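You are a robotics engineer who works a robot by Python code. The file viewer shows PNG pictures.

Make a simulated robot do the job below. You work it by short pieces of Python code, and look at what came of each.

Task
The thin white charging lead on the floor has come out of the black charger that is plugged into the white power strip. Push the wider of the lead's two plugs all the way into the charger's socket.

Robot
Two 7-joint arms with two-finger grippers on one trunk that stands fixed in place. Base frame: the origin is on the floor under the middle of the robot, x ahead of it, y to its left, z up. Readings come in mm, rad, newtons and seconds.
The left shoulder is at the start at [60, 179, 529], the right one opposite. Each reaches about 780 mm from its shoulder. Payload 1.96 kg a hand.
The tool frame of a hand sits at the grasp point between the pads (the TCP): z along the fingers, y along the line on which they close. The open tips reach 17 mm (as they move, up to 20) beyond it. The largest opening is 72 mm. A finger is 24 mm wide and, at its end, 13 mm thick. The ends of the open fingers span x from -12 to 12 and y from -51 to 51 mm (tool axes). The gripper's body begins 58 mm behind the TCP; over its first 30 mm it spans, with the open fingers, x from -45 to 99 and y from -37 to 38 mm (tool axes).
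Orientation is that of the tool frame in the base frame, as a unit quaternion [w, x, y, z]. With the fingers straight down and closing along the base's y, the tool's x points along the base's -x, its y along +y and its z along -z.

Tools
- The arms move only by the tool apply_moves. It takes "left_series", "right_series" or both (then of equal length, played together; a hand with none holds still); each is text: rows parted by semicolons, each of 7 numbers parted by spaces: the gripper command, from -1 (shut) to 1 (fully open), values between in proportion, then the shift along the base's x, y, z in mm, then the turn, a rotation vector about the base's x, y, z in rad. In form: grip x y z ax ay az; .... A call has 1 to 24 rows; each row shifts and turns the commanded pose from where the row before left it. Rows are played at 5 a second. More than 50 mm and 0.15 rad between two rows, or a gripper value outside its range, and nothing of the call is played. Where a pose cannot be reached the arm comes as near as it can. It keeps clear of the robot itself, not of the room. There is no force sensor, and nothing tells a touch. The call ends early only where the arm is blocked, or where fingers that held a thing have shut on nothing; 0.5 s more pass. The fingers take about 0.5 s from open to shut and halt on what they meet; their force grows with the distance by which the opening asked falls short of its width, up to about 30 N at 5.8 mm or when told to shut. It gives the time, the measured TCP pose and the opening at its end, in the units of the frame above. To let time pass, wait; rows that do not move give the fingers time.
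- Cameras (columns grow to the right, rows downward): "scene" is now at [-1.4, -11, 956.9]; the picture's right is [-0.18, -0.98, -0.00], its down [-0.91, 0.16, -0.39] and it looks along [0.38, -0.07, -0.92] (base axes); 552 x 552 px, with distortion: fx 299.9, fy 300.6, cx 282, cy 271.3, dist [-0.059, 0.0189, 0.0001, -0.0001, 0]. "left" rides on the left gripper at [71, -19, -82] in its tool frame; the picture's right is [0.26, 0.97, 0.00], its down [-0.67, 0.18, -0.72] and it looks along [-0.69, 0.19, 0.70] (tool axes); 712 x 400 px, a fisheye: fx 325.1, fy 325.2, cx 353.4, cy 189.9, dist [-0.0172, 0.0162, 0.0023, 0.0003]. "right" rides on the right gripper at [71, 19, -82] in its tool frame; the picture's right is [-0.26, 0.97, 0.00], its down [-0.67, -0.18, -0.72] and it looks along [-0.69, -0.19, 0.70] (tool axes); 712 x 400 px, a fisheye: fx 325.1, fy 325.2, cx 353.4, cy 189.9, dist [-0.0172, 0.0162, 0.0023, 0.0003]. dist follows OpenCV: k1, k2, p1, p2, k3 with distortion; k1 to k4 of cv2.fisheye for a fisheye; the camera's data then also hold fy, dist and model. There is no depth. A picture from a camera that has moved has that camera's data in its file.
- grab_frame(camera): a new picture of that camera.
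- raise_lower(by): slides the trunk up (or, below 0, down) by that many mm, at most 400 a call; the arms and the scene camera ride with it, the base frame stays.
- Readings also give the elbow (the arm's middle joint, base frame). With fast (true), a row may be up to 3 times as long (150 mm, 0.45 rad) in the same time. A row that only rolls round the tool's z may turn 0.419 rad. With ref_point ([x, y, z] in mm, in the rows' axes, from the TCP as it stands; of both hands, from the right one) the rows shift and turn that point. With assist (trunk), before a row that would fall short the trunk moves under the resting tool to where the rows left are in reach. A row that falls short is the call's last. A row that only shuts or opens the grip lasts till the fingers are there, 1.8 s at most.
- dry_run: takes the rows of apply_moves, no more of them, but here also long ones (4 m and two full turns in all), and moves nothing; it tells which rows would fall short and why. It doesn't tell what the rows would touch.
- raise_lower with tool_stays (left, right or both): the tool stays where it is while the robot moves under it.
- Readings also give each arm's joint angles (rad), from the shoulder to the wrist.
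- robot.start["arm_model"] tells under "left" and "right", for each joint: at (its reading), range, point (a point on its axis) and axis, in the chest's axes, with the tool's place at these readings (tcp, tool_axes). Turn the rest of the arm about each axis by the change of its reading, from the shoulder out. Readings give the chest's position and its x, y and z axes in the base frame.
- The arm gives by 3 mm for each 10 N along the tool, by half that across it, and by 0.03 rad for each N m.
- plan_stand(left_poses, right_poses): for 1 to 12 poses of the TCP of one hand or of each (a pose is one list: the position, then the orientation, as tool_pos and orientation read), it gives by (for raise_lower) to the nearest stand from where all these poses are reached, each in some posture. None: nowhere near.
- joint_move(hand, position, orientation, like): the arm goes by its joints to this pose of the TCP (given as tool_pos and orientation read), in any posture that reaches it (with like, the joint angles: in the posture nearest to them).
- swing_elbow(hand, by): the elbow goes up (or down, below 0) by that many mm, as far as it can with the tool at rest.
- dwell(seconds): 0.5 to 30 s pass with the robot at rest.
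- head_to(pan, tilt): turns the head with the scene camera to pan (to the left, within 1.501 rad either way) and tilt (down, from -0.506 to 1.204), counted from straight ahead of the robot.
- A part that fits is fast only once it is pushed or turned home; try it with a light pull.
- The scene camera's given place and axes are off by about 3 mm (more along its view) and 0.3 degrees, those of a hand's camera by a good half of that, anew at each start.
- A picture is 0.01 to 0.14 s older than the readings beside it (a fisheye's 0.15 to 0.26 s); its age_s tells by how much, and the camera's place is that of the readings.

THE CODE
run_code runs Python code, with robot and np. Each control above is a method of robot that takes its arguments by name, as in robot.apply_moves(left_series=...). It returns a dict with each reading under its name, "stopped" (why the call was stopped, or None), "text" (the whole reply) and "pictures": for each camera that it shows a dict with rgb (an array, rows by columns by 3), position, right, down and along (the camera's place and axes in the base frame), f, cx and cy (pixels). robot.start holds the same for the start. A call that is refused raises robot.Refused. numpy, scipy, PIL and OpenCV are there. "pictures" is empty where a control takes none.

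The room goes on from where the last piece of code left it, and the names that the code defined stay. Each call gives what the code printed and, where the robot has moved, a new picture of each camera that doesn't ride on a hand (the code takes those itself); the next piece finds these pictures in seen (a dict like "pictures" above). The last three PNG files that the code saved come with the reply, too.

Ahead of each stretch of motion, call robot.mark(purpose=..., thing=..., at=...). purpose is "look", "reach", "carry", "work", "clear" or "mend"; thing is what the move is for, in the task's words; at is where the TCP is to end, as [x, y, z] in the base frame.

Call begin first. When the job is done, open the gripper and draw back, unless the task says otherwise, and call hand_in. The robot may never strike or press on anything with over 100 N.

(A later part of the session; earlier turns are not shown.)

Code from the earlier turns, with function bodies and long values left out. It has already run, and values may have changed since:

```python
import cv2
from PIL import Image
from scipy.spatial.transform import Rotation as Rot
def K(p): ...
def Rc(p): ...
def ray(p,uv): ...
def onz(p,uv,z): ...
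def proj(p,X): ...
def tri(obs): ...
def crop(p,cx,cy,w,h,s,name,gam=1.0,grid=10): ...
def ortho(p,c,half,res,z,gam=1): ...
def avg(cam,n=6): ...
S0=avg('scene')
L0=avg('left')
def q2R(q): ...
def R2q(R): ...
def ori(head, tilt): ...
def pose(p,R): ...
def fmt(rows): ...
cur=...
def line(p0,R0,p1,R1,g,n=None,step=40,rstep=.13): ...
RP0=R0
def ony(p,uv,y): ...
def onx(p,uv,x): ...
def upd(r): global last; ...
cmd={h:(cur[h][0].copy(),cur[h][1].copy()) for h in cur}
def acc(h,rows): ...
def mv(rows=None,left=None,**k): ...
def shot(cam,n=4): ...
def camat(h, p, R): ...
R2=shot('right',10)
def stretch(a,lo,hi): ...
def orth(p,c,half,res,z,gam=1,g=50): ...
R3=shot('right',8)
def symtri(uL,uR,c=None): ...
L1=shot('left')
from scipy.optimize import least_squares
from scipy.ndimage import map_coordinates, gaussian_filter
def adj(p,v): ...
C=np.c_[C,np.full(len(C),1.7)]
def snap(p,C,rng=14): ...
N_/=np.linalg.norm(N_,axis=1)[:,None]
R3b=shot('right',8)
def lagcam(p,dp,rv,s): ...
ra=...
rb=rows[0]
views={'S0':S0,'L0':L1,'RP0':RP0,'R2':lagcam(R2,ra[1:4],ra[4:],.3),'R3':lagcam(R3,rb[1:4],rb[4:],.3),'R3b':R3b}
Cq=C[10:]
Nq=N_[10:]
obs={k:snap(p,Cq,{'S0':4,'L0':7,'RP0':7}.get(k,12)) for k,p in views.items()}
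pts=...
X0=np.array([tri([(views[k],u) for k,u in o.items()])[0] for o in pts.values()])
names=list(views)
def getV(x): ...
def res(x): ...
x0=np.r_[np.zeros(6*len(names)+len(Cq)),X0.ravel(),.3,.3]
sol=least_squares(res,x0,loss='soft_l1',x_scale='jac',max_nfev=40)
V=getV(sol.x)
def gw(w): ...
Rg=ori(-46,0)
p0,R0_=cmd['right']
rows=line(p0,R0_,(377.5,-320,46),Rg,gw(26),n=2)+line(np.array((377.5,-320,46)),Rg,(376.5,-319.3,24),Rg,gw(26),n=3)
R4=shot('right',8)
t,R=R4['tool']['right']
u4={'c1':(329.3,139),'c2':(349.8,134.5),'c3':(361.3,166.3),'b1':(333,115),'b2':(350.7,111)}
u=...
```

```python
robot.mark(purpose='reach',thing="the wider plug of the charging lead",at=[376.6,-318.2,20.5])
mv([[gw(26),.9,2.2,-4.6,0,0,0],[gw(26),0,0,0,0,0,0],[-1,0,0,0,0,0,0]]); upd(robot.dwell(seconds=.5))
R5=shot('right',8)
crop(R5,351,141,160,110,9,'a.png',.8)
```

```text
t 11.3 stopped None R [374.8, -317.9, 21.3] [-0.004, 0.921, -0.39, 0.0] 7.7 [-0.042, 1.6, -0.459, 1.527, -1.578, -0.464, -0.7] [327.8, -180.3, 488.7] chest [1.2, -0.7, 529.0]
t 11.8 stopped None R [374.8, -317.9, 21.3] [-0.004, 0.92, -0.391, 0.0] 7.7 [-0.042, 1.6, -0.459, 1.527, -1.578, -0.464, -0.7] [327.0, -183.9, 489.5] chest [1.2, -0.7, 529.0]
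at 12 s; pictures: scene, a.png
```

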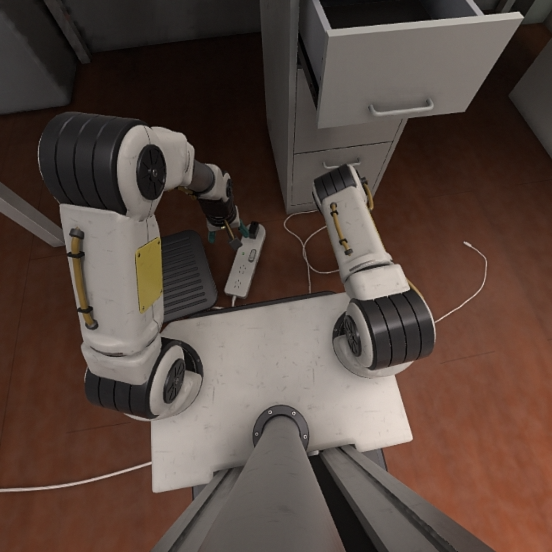

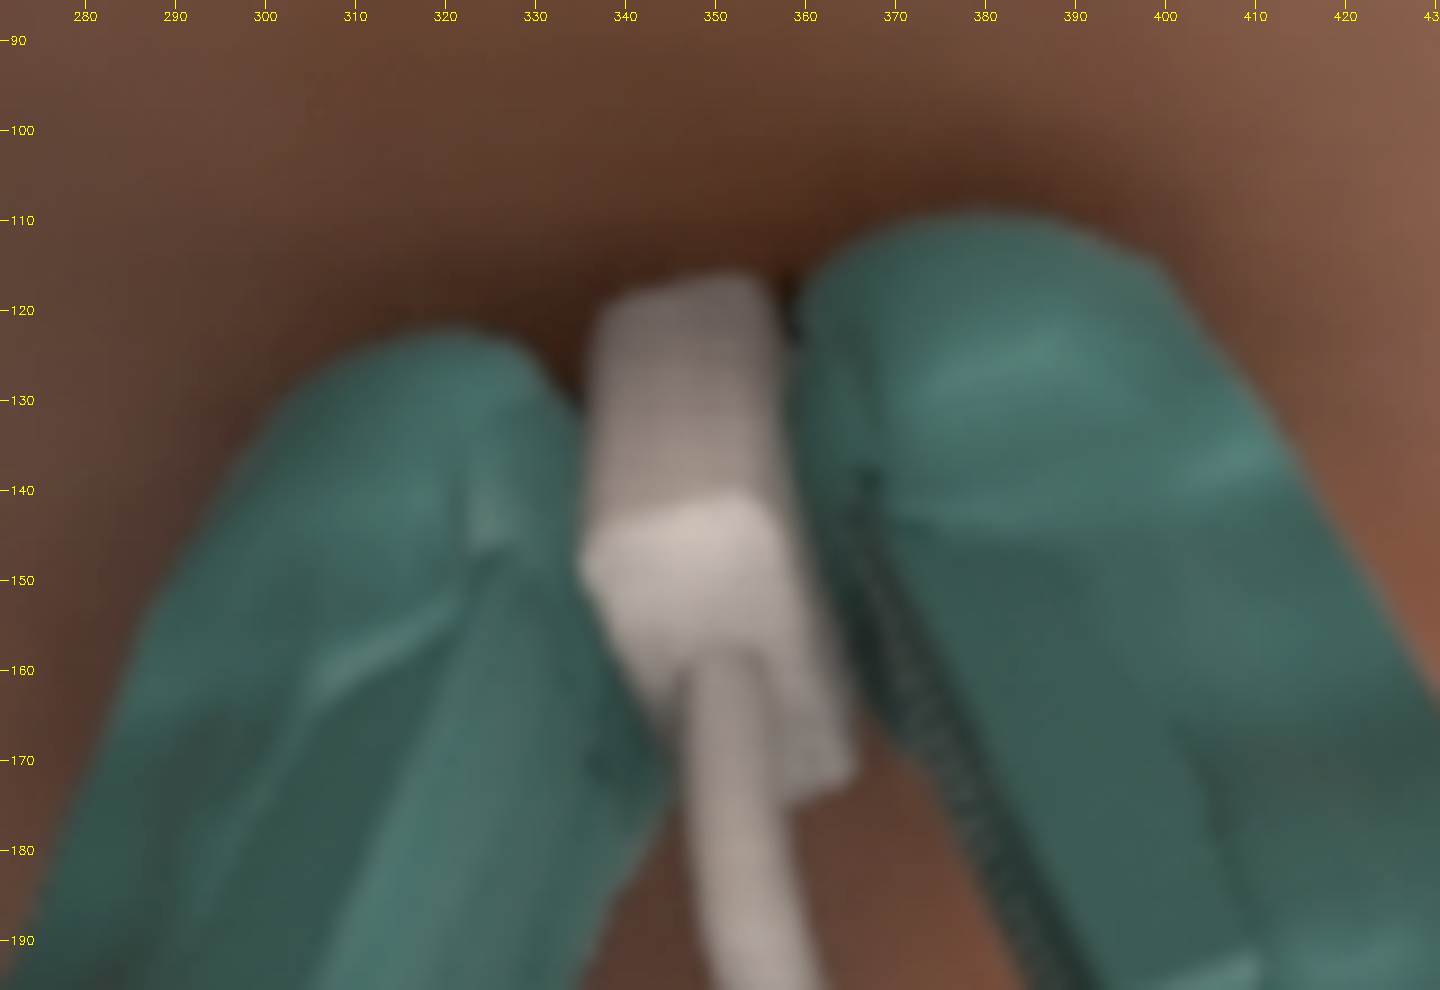

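```python
p0,R0_=cmd['right']
p1=p0+[0,0,30]
rows=[[-1,0,0,8,0,0,0],[-1,0,0,22,0,0,0]]+line(p1,R0_,(415,-255,115),ori(-41,0),-1,n=3)
robot.mark(purpose='carry',thing="the wider plug of the charging lead",at=[415,-255,115])
mv(rows); upd(robot.dwell(seconds=.5))
R6=shot('right',8);L2=shot('left',8)
crop(R6,351,131,160,110,9,'a.png',.8)
Image.fromarray(R6['rgb']).resize((1424,800),Image.LANCZOS).save('right.png')
u=proj(L2,cur['right'][0]-[0,0,20]);print(u);crop(L2,u[0],u[1],70,70,14,'b.png',.7)
```

```text
t 13.4 stopped None R [413.2, -254.1, 117.1] [-0.003, 0.937, -0.348, -0.002] 7.7 [-0.305, 1.302, -0.543, 1.766, -1.761, -0.539, -0.49] [318.0, -114.7, 573.3] chest [1.2, -0.6, 529.0]
t 13.9 stopped None R [413.2, -254.2, 117.0] [-0.003, 0.937, -0.348, -0.002] 7.7 [-0.305, 1.302, -0.543, 1.766, -1.761, -0.539, -0.49] [318.0, -114.7, 573.3] chest [1.2, -0.6, 529.0]
[58.799  1.912]
at 14 s; pictures: scene, a.png, right.png, b.png
```

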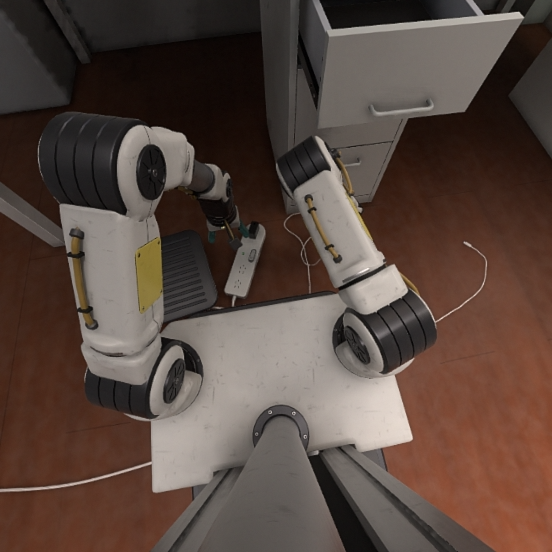

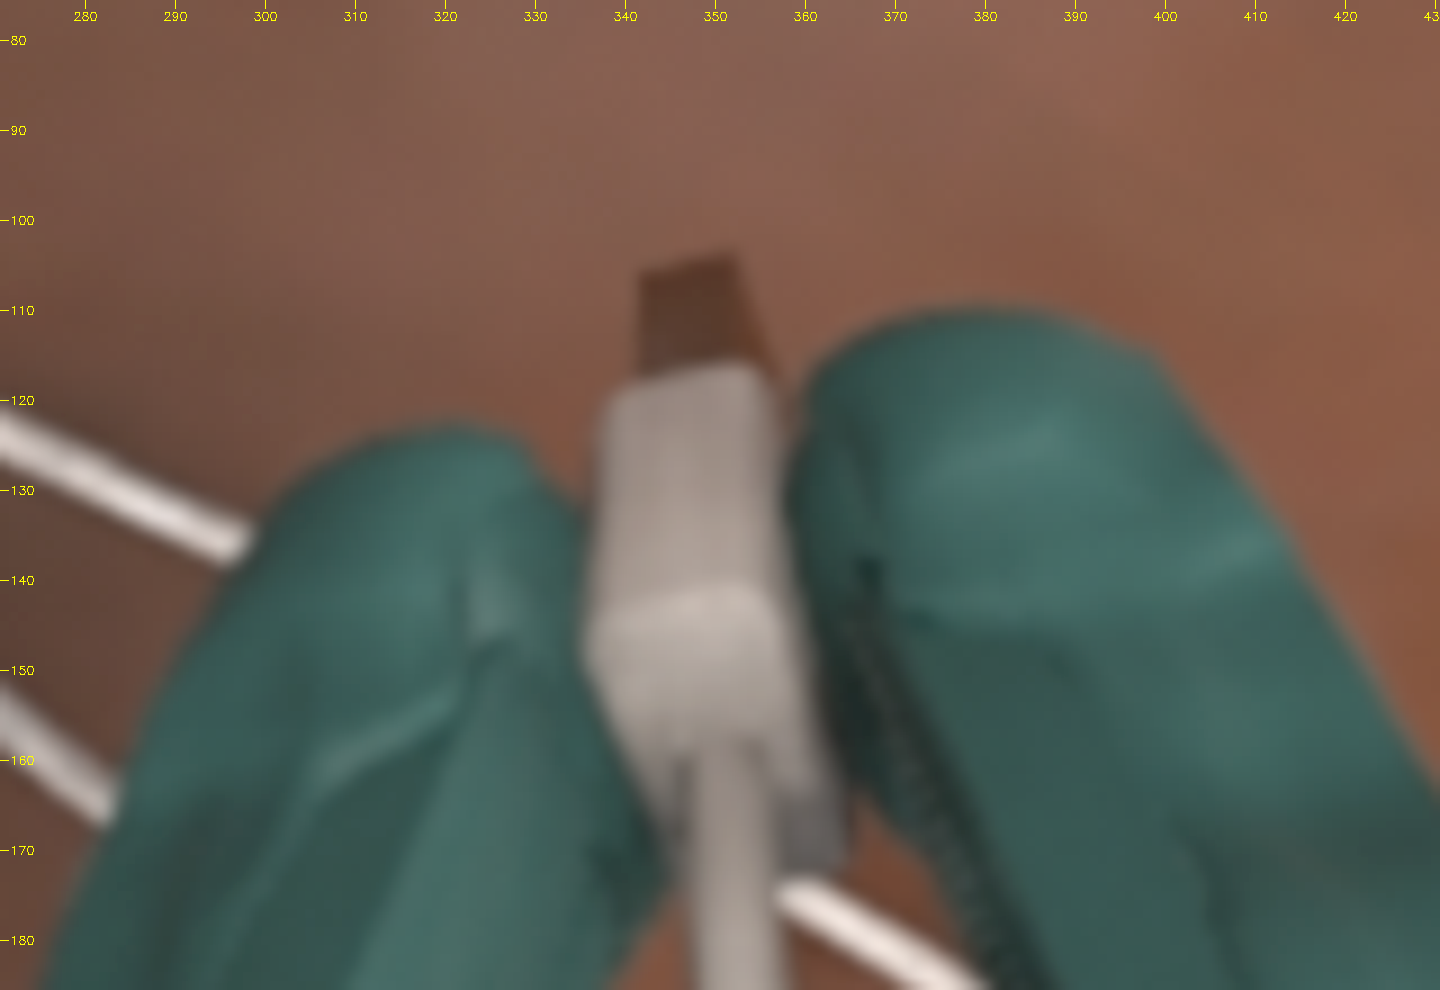

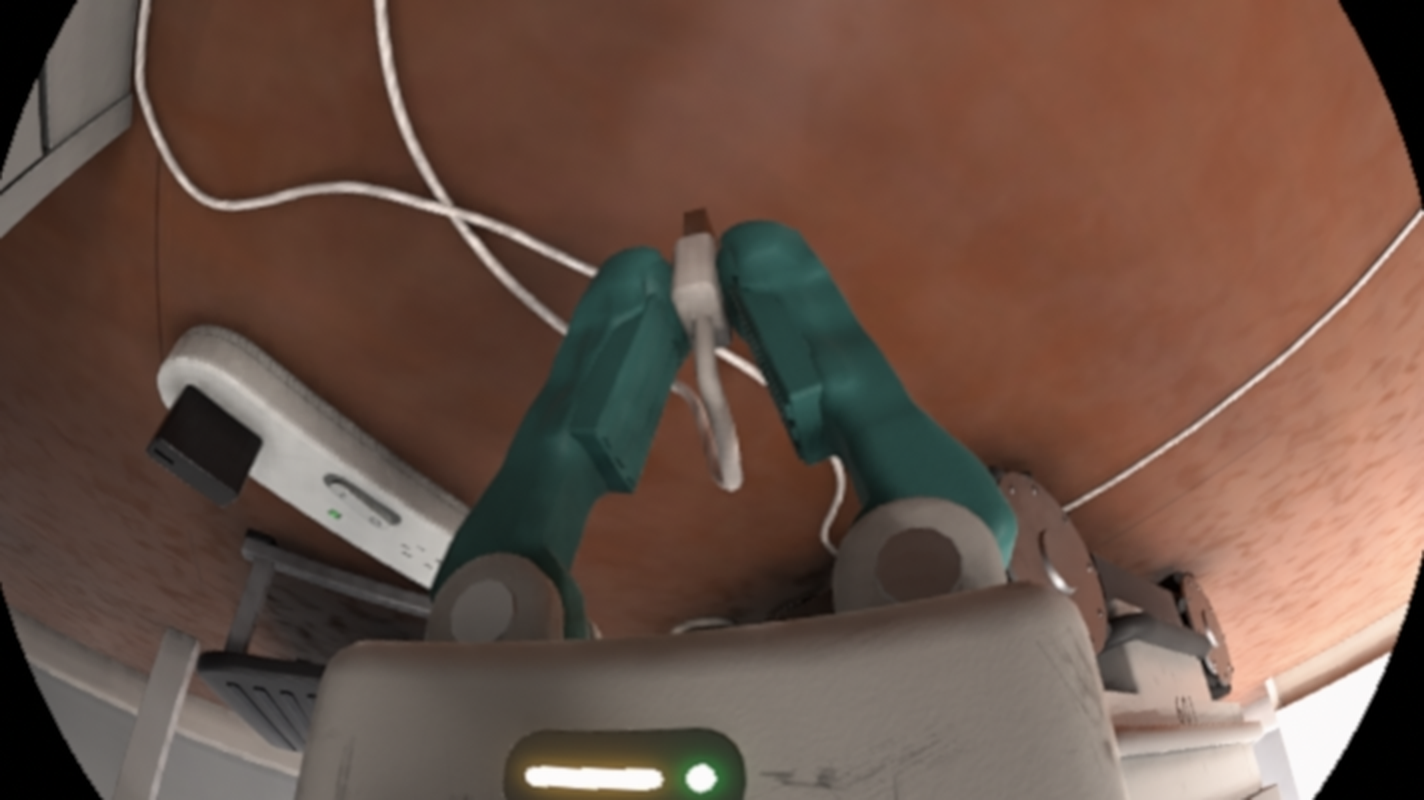

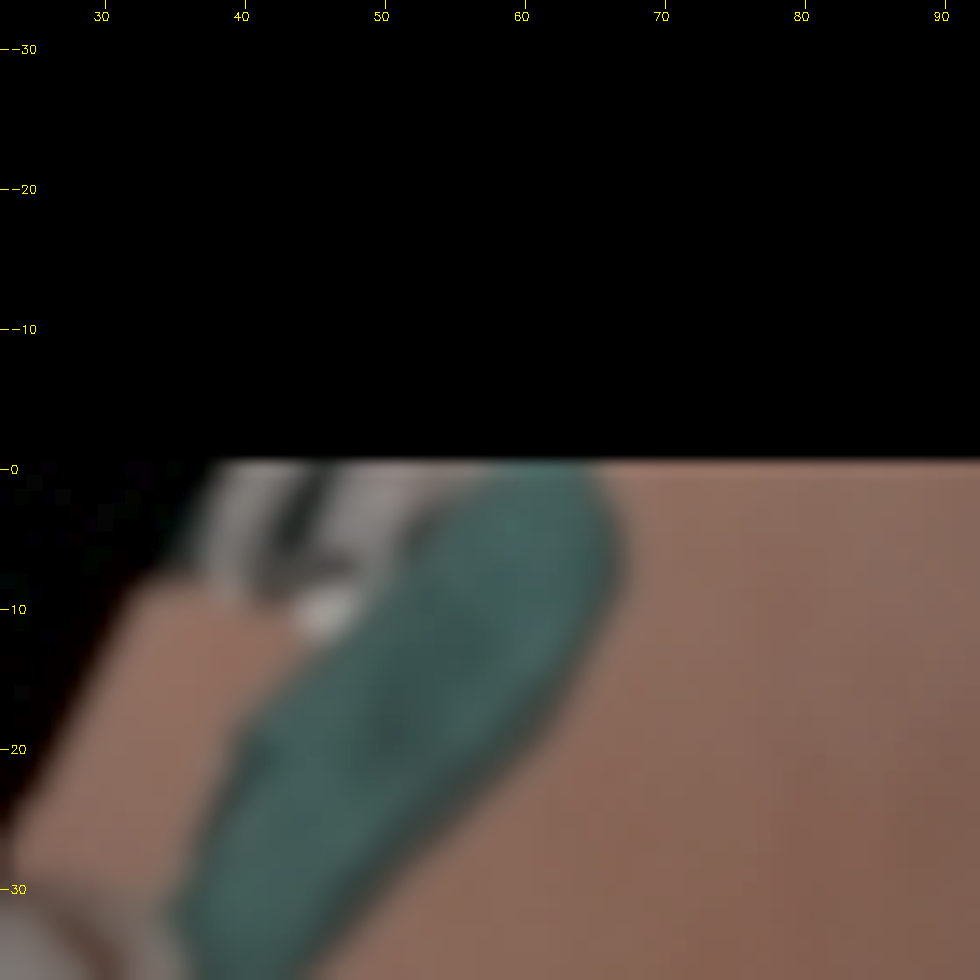

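```python
print('footrest corner',tri([(S0,(196,232)),(L0,(430,167)),(R6,(100,330))]))
print('socket',tri([(S0,(253.8,223.4)),(L0,(259.3,124.7)),(RP0,(601.8,108)),(R6,(82,228.3))]))
sock=np.array([560,-13.5,63.])
Lp=np.array([505,120,140.]);LR=ori(158,-22)
c=camat('left',Lp,LR);print(c['position'],proj(c,[sock,sock+[0,0,40]]))
print(robot.plan_stand(right_poses=[pose(sock+[0,0,20],ori(-23,0)),pose(sock+[0,0,20],ori(157,0))],left_poses=[pose(Lp,LR)]*2)['text'])
rows=line(*cmd['right'],sock+[0,0,65],ori(-23,0),-1,n=8)+[[-1,0,0,-25,0,0,0]]*2
lrows=line(*cmd['left'],Lp,LR,1,n=8)+[[1,0,0,0,0,0,0]]*2
print(robot.dry_run(right_series=fmt(rows),left_series=fmt(lrows))['text'])
Image.fromarray(np.hstack([crop(R6,100,222,70,70,10,None,.5)[0],crop(L2,272,108,70,70,10,None,.5)[0]])).save('a.png')
```

```text
footrest corner (array([534.344, 179.808, 111.109]), [array([-0.5, -0.5]), array([-2.2,  2.7]), array([ 3.6, -0.5])])
socket (array([560.247, -13.043,  63.191]), [array([ 0.4, -0. ]), array([0.8, 2.2]), array([-0.4, -0.7]), array([1.2, 0.3])])
[408.857 138.208 190.745] [[194.44  104.91 ]
 [176.121 152.313]]
by: None
every row is in reach
at 14 s; pictures: scene, a.png
```

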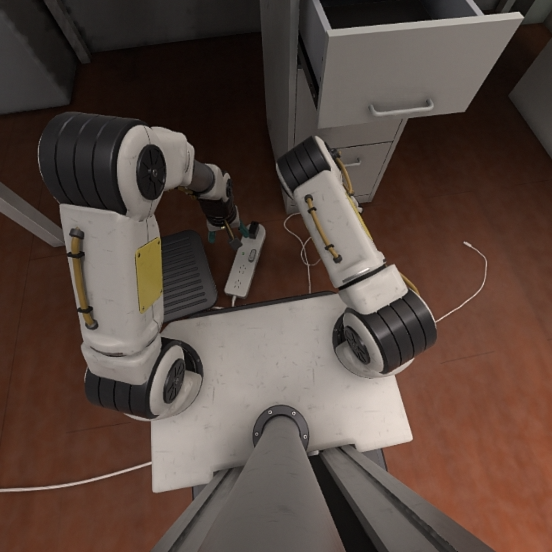

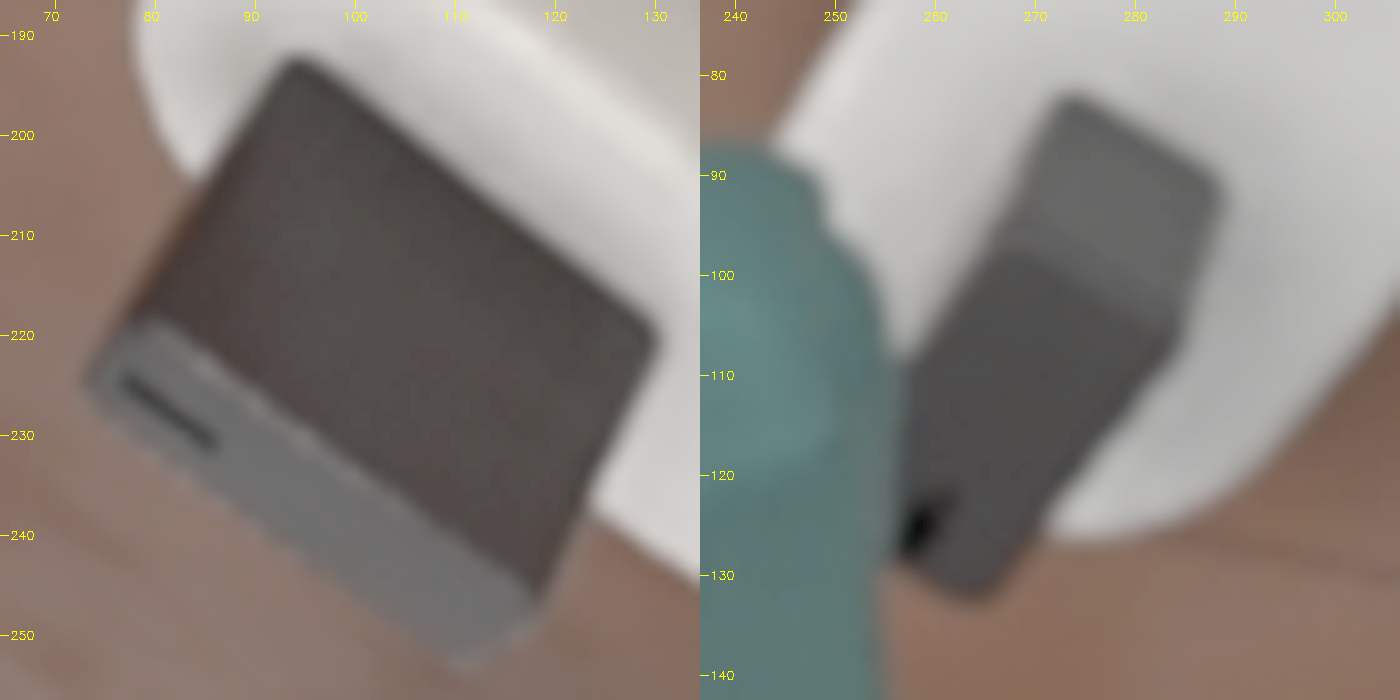

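```python
Lp=np.array([500,112,162.]);LR=ori(160,-20)
c=camat('left',Lp,LR);print(c['position'],proj(c,[sock,sock+[0,0,40]]))
print(robot.plan_stand(right_poses=[pose(sock+[0,0,20],ori(-23,0))])['text'])
print(robot.plan_stand(right_poses=[pose(sock+[0,0,20],ori(157,0))])['text'])
print(robot.plan_stand(left_poses=[pose(Lp,LR)])['text'])
AM=robot.start['arm_model']
def fk(h,q,chest=np.array([1.2,-.7,529.])):
    m=AM[h];R=np.eye(3);t=np.zeros(3);P=[]
    for i in range(7):
        pt=np.array(m['point'][i]);ax=np.array(m['axis'][i]);P.append(R@pt+t+chest)
        Ri=Rot.from_rotvec(ax*(q[i]-m['at'][i])).as_matrix()
        t=R@(pt-Ri@pt)+t;R=R@Ri
    return R@np.array(m['tcp'])+t+chest,R@np.array(m['tool_axes']).T,np.array(P)
def ik(h,p,R,q0,chest=np.array([1.2,-.7,529.])):
    rg=np.array(AM[h]['range'])
    f=lambda q:np.r_[fk(h,q,chest)[0]-p,300*Rot.from_matrix(fk(h,q,chest)[1]@R.T).as_rotvec(),1.0*(q-q0)]
    s=least_squares(f,q0,bounds=(rg[:,0],rg[:,1]));return s.x,np.abs(s.fun[:6]).max(),fk(h,s.x,chest)[2][3]
q0=np.array(last['right_joint angles']);print(fk('right',q0)[0])
for dz in (0,-40,-70):
    print(dz,ik('right',sock+[0,0,15],ori(-23,0),q0,np.array([1.2,-.7,529+dz])))
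rows=line(*cmd['right'],sock+[0,0,65],ori(-23,0),-1,n=8)+[[-1,0,0,-25,0,0,0]]*4
print(robot.dry_run(right_series=fmt(rows))['text'])
```

```text
[404.999 126.216 216.063] [[209.81   88.152]
 [191.929 130.873]]
by: None
by: None
by: 0.0
[ 414.458 -255.435  119.217]
0 (array([-0.439,  1.955, -0.9  ,  0.252, -2.138, -1.039,  0.611]), np.float64(0.9015078481290857), array([ 291.273, -100.429,  408.803]))
-40 (array([-0.612,  1.724, -0.806,  0.698, -2.109, -0.982,  0.42 ]), np.float64(0.022456339848076823), array([290.21 , -48.19 , 425.094]))
-70 (array([-0.659,  1.616, -0.795,  0.841, -2.115, -0.988,  0.368]), np.float64(0.015113476994542907), array([287.804, -33.844, 423.444]))
right hand would fall short: row 11, 12 (row 11: the arm is stretched; short by 22.0 mm and 0.0 rad; the last pose is in reach with the trunk moved by -50.0 mm; with assist the robot looks for a place from which the rows are in reach)
at 14 s; pictures: scene
```

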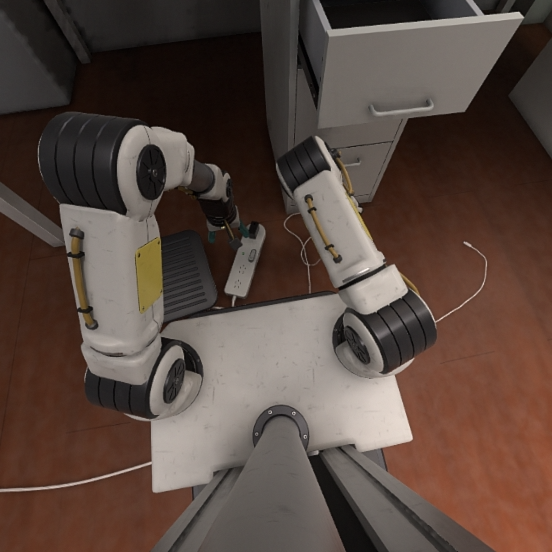

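```python
robot.mark(purpose='carry',thing="the wider plug of the charging lead",at=[557,-16,130])
r=robot.raise_lower(by=-68,tool_stays='right');upd(r);print(r['left_tool_pos'])
cmd={h:(cur[h][0].copy(),cur[h][1].copy()) for h in cur}
rows=line(*cmd['right'],(557,-16,130),ori(-23,0),-1,n=8)
lrows=line(*cmd['left'],Lp,LR,1,n=6)+[[1,0,0,0,0,0,0]]*2
d=robot.dry_run(right_series=fmt(rows+[[-1,0,0,-27,0,0,0]]*2),left_series=fmt(lrows+[[1,0,0,0,0,0,0]]*2))['text'];print(d)
if d.startswith('every'):
    mv(rows,lrows); upd(robot.dwell(seconds=.5))
    R7=shot('right',8);L3=shot('left',8)
    Image.fromarray(np.vstack([R7['rgb'],L3['rgb']])).resize((1068,1200),Image.LANCZOS).save('w.png')
    u=proj(R7,sock);print(u);crop(R7,u[0],u[1]+20,130,110,10,'a.png',.5)
    u=proj(L3,sock);print(u);crop(L3,u[0],u[1]+20,130,110,10,'b.png',.5)
```

```text
t 15.6 stopped None R [414.1, -255.4, 116.0] [-0.003, 0.937, -0.348, -0.002] 7.7 [-0.394, 1.11, -0.653, 1.916, -1.881, -0.614, -0.419] [303.3, -100.0, 556.5] chest [0.5, 0.4, 460.9]
[398.8, 57.1, 224.1]
every row is in reach
t 18.3 stopped None R [556.5, -15.9, 131.5] [0.001, 0.98, -0.201, 0.002] 7.7 [-0.71, 1.426, -0.766, 1.045, -2.187, -0.988, 0.321] [280.9, -21.3, 476.4] chest [0.7, 0.9, 460.8]
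t 18.8 stopped None R [556.5, -16.0, 131.4] [0.001, 0.98, -0.201, 0.002] 7.7 [-0.71, 1.426, -0.766, 1.045, -2.187, -0.988, 0.321] [280.9, -21.3, 476.4] chest [0.8, 0.9, 460.8]
[344.101  78.403]
[207.916  90.351]
at 19 s; pictures: scene, w.png, a.png, b.png
```

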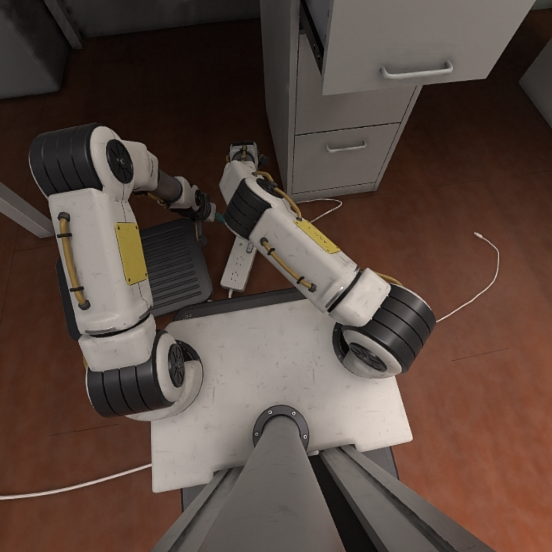

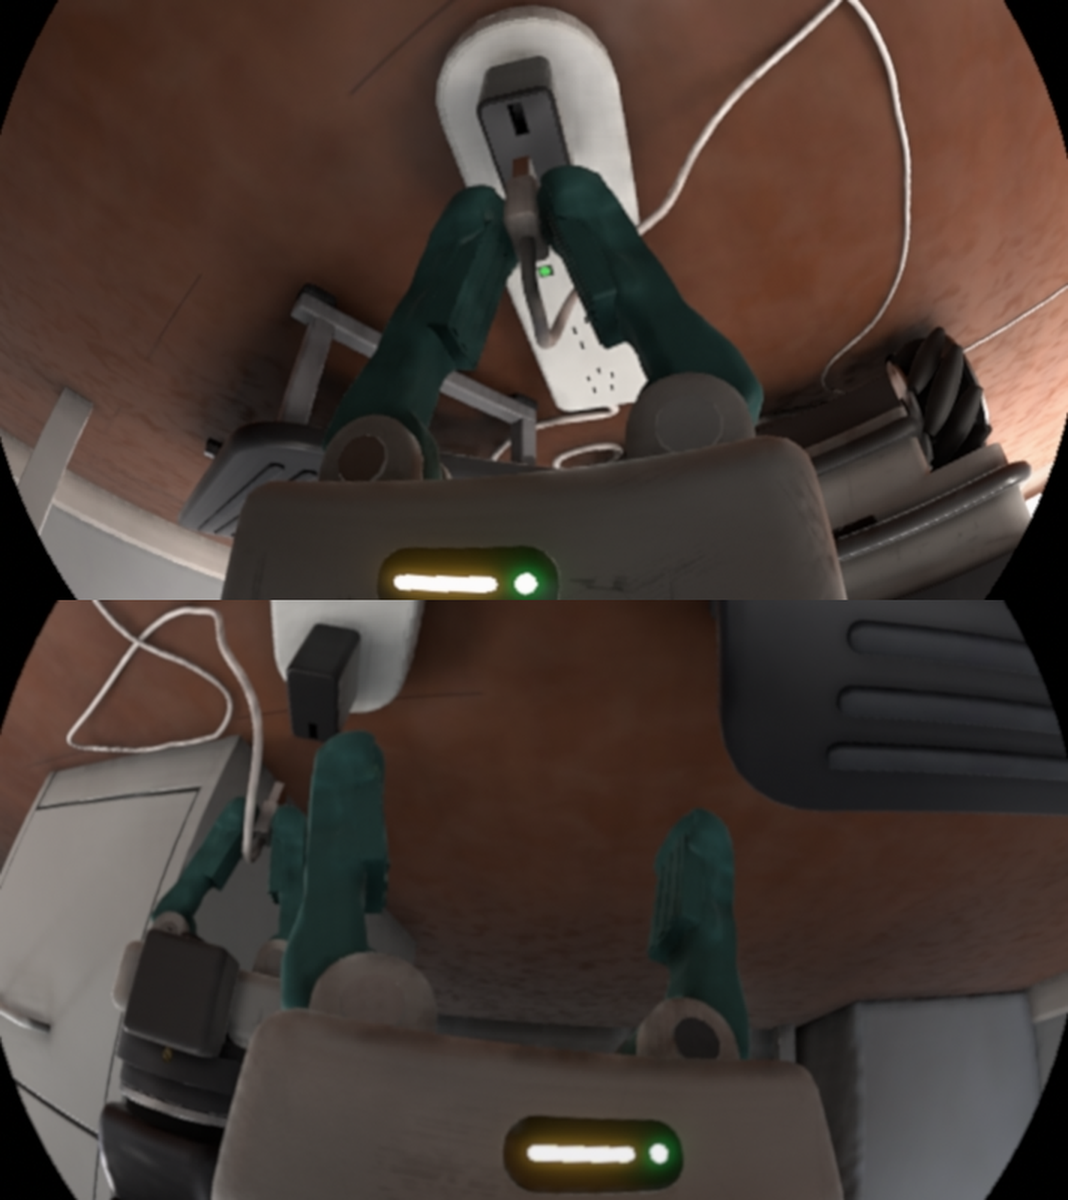

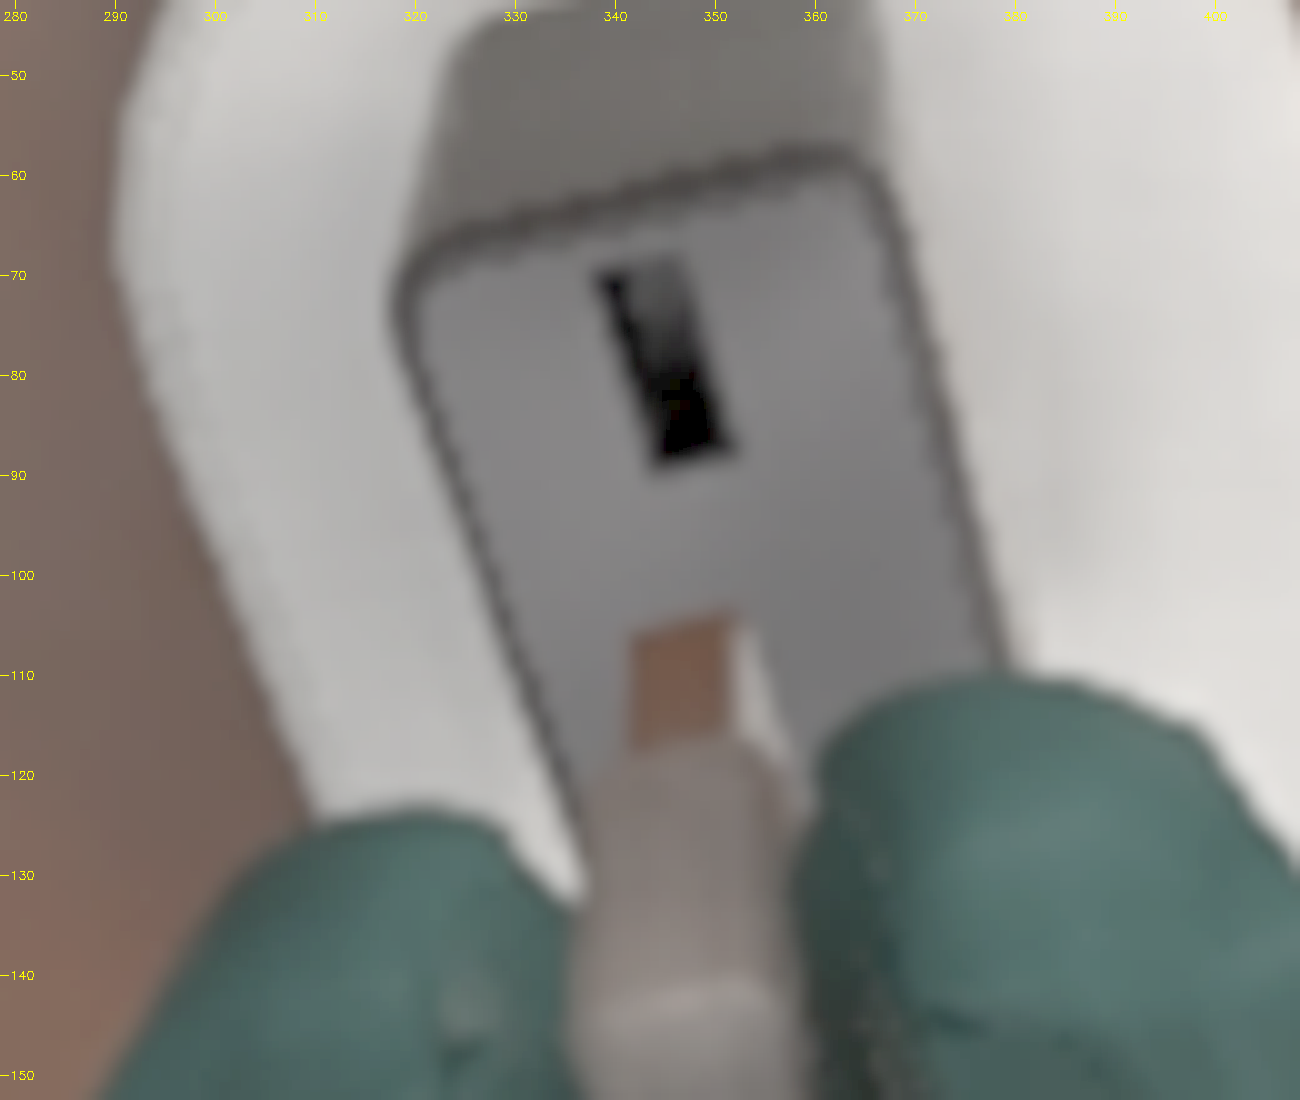

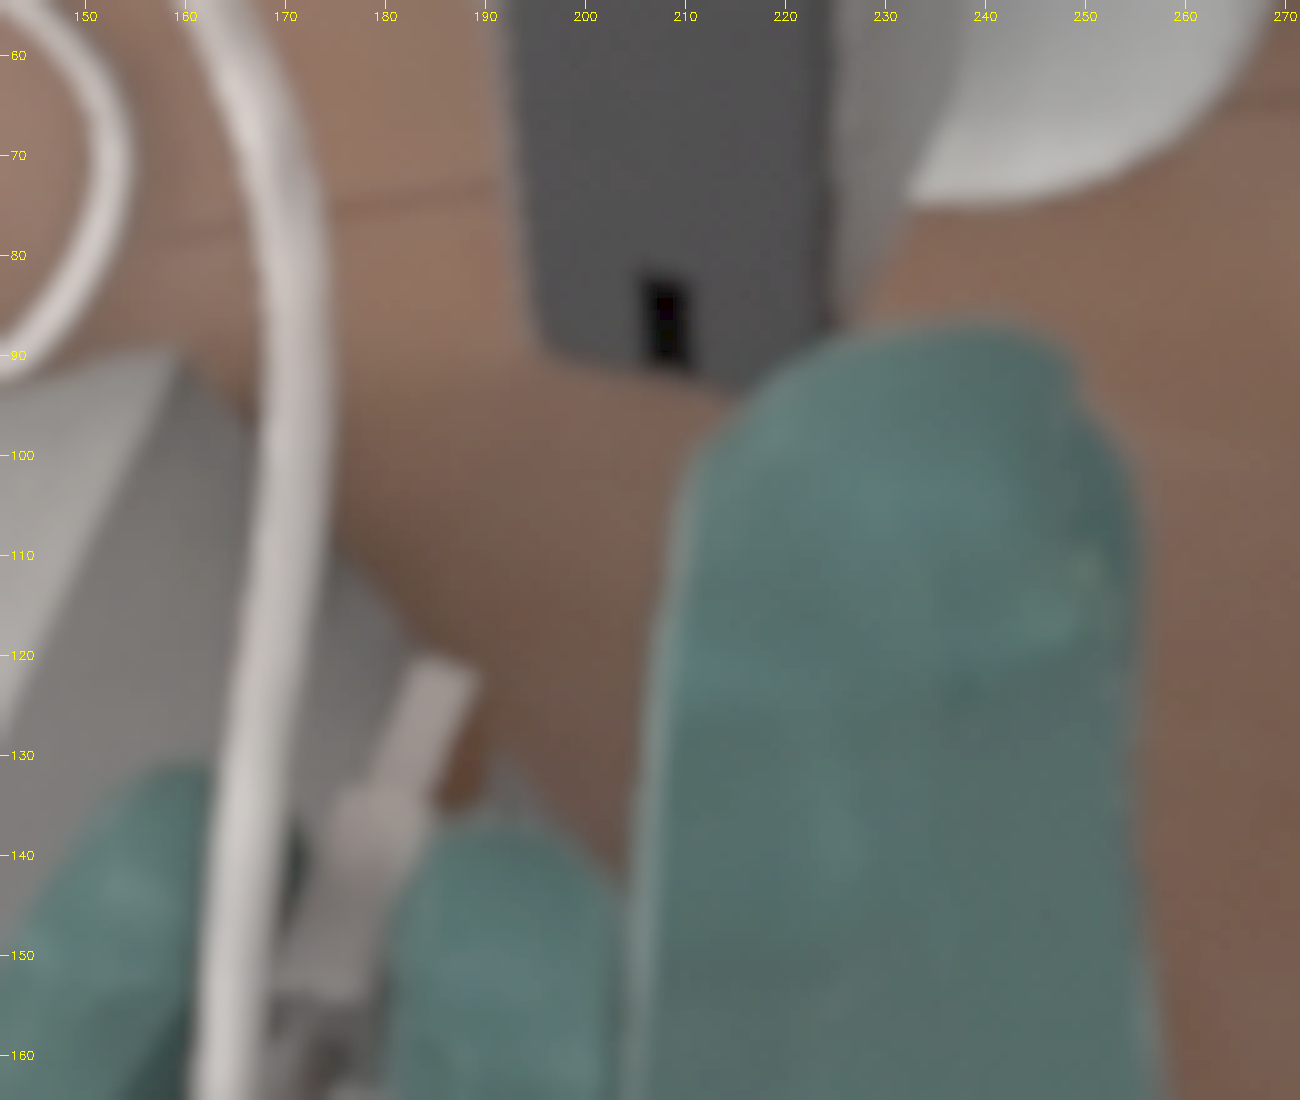

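```python
R7=shot('right',16);L3=shot('left',16)
Image.fromarray(np.hstack([crop(R7,345,79,34,40,20,None,.5,5)[0],crop(R7,348,116,34,40,20,None,.7,5)[0]])).save('a.png')
Image.fromarray(np.hstack([crop(stretch(L3['rgb'],0,60),208,86,34,44,20,None,.7,5)[0],crop(stretch(L3['rgb'],0,120),180,138,34,44,20,None,.7,5)[0]])).save('b.png')
Image.fromarray(np.hstack([ortho(R7,(545,-8),35,.1,63,.5),ortho(L3,(545,-8),35,.1,63,.5)])).save('c.png')
```

```text
at 19 s; pictures: a.png, b.png, c.png
```

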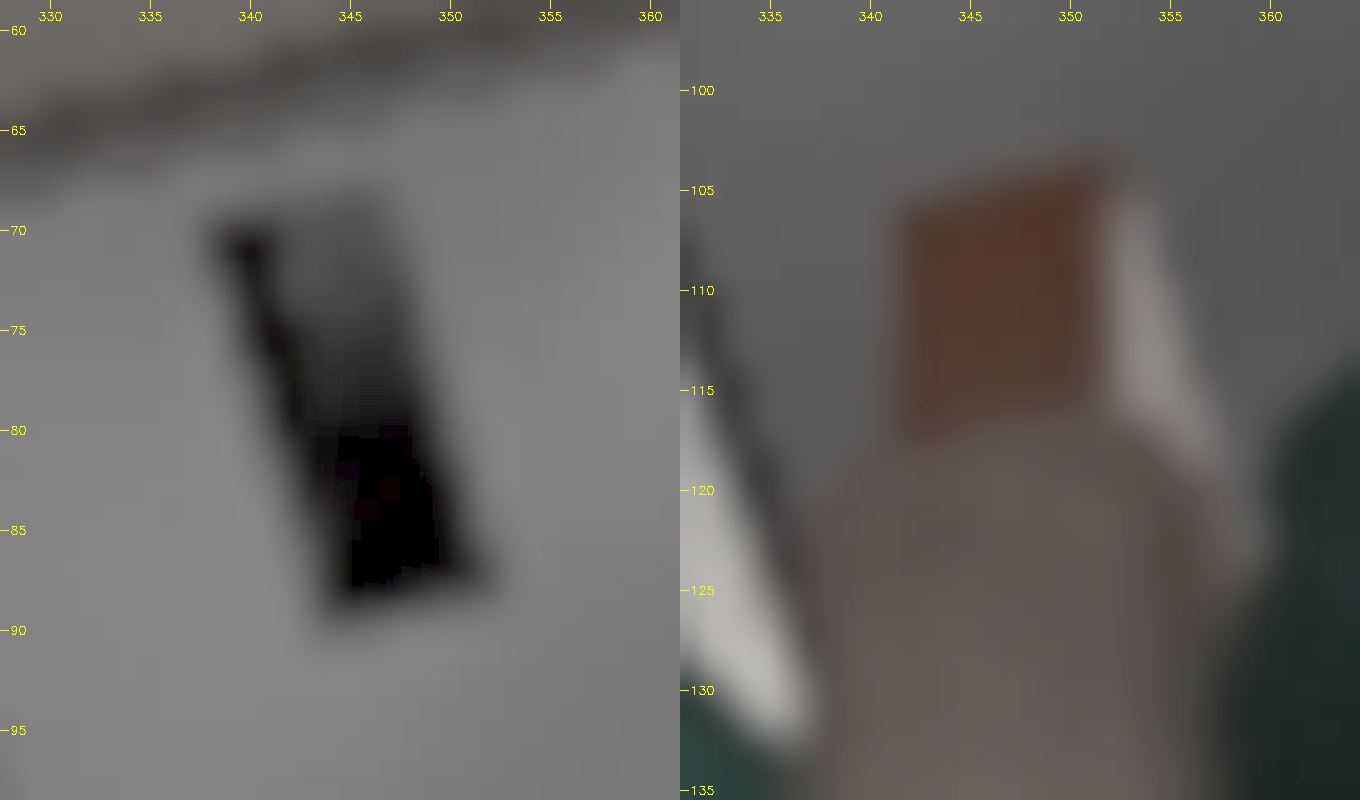

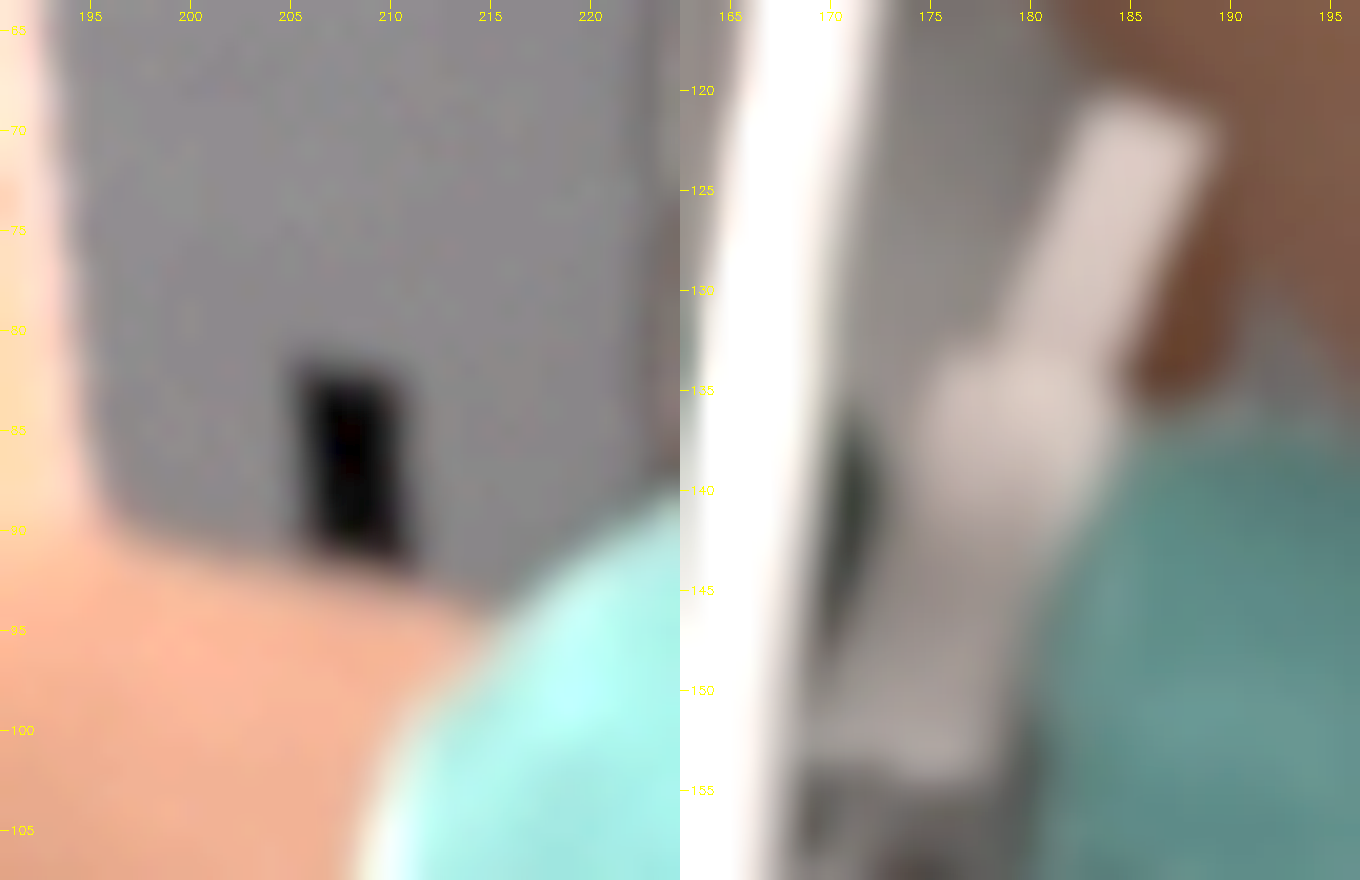

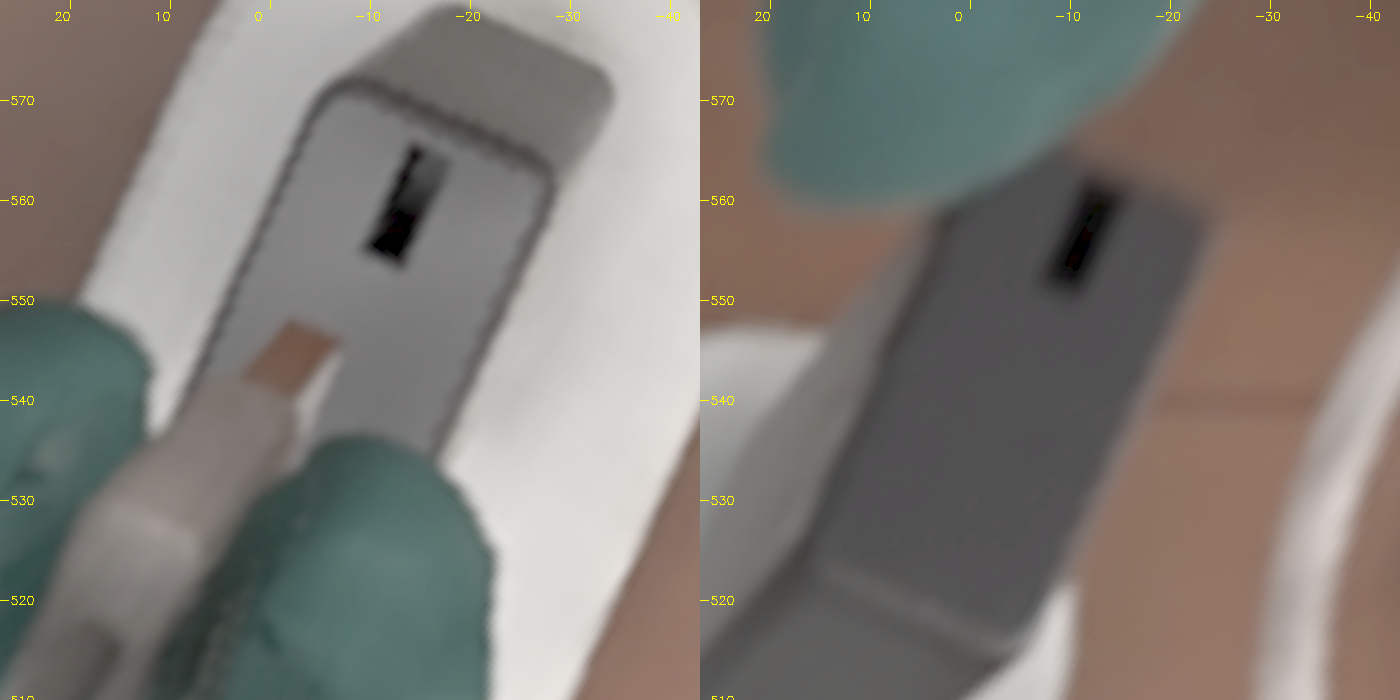

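```python
def edge(p,a,b,n=25,w=3,ch=None):
    a=np.array(a,float);b=np.array(b,float);t=(b-a)/np.linalg.norm(b-a);nn=np.array([-t[1],t[0]])
    im=p['rgb'].astype(float); im=im.mean(2) if ch is None else im@np.array(ch)
    s=np.arange(-w,w+.01,.1);out=[]
    for f in np.linspace(0,1,n):
        q=a+(b-a)*f+s[:,None]*nn; v=map_coordinates(im,[q[:,1],q[:,0]],order=3); g=np.abs(np.gradient(v)); g=np.clip(g-.5*g.max(),0,None)
        out.append(a+(b-a)*f+nn*(g*s).sum()/g.sum())
    return np.array(out)
def head_of(p,E,z):
    X=np.array([onz(p,e,z) for e in E])[:,:2]; d=np.linalg.svd(X-X.mean(0))[2][0]; d*=np.sign(d[0]); return np.degrees(np.arctan2(d[1],d[0]))
print(head_of(R7,edge(R7,(318.5,79),(334.5,124)),62),head_of(R7,edge(R7,(369.3,66),(379.5,106)),62),head_of(L3,edge(L3,(191.5,56),(194.5,85)),62))
sR=[((1,-1),(337.6,69.2)),((1,1),(346.6,67.4)),((-1,1),(352.6,88.0)),((-1,-1),(343.4,90.2))]
sL=[((-1,1),(205.0,81.3)),((-1,-1),(210.6,82.2)),((1,-1),(211.4,92.4)),((1,1),(206.0,91.6))]
# plug points: (sx,sy,depth from tip)
pR=[((6,-2.25,0),(341.4,105.6)),((6,2.25,0),(352.2,103.1)),((6,-2.25,-10),(340.9,118.5)),((6,2.25,-10),(351.9,116))]
pL=[((-6,2.25,0),(183.1,119.7)),((-6,-2.25,0),(189.6,121.3))]
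def fit(Rv,Lv,sR,sL,pR,pL,show=True):
    t,R=Rv['tool']['right']
    def f(x):
        Lc=adj(Lv,x[:6]);Rs=ori(x[9],0);r=list(x[:3]/2.5)+list(x[3:6]/.004)
        for c,ob in ((Rv,sR),(Lc,sL)):
            for (a,b),u in ob: r+=list((proj(c,x[6:9]+Rs@[a*x[10]/2,b*x[11]/2,0])-u)/.3)
        Rp=R@Rot.from_rotvec(x[15:18]).as_matrix()
        for c,ob in ((Rv,pR),(Lc,pL)):
            for q,u in ob:
                e=(proj(c,t+R@x[12:15]+Rp@q)-u)/.3
                r+=list(e) if q[2]==0 else [e[0]]
        r+=list(x[15:18]/.02)+[(x[9]+24)/1,(x[10]-12.2)/.3,(x[11]-4.6)/.3]
        return np.array(r)
    s=least_squares(f,np.r_[np.zeros(6),sock,-24,12.2,4.6,0,0,33,0,0,0],x_scale='jac');x=s.x
    tip=t+R@x[12:15]
    if show: print('Lcorr',x[:6],'sock',x[6:12],'tip in tool',x[12:15],np.degrees(x[15:18]),'tip',tip,'delta',x[6:9]-tip,'delta tool',R.T@(x[6:9]-tip),'rms',np.sqrt(np.mean(s.fun**2)))
    return x,x[6:9]-tip
x,d=fit(R7,L3,sR,sL,pR,pL)
def overlay(Rv,Lv,x,name,cR=(348,120),cL=(195,118)):
    t,R=Rv['tool']['right'];Rp=R@Rot.from_rotvec(x[15:18]).as_matrix();tip=t+R@x[12:15];out=[]
    for c,cc in ((Rv,cR),(adj(Lv,x[:6]),cL)):
        a,(x0,y0,s)=crop(c,cc[0],cc[1],70,120,10,None,.55)
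        def ln(A,B,col):
            u=(proj(c,[A,B])-[x0,y0]+.5)*s; cv2.line(a,tuple(int(v) for v in u[0]),tuple(int(v) for v in u[1]),col,1,cv2.LINE_AA)
        sg=[(1,1),(1,-1),(-1,-1),(-1,1),(1,1)]
        for (w,h,z0,z1) in ((6,2.25,0,-12),(7.4,3.5,-12,-27)):
            for i in range(4):
                for z in (z0,z1): ln(tip+Rp@[sg[i][0]*w,sg[i][1]*h,z],tip+Rp@[sg[i+1][0]*w,sg[i+1][1]*h,z],(0,255,255))
                ln(tip+Rp@[sg[i][0]*w,sg[i][1]*h,z0],tip+Rp@[sg[i][0]*w,sg[i][1]*h,z1],(0,255,255))
        Rs=ori(x[9],0)
        for i in range(4): ln(x[6:9]+Rs@[sg[i][0]*x[10]/2,sg[i][1]*x[11]/2,0],x[6:9]+Rs@[sg[i+1][0]*x[10]/2,sg[i+1][1]*x[11]/2,0],(255,0,0))
        out.append(a)
    Image.fromarray(np.hstack(out)).save(name)
overlay(R7,L3,x,'a.png')
```

```text
-24.124583253192274 -24.359915807890825 -24.48265921049932
Lcorr [ 1.024 -0.227 -0.221 -0.    -0.    -0.001] sock [558.867 -13.17   61.262 -24.418  12.371   4.717] tip in tool [ 0.631 -0.363 32.82 ] [ 0.059 -0.024  0.024] tip [557.339 -16.005  98.582] delta [  1.528   2.835 -37.32 ] delta tool [ 0.127 -3.251 37.317] rms 0.5468448304887418
at 19 s; pictures: a.png
```

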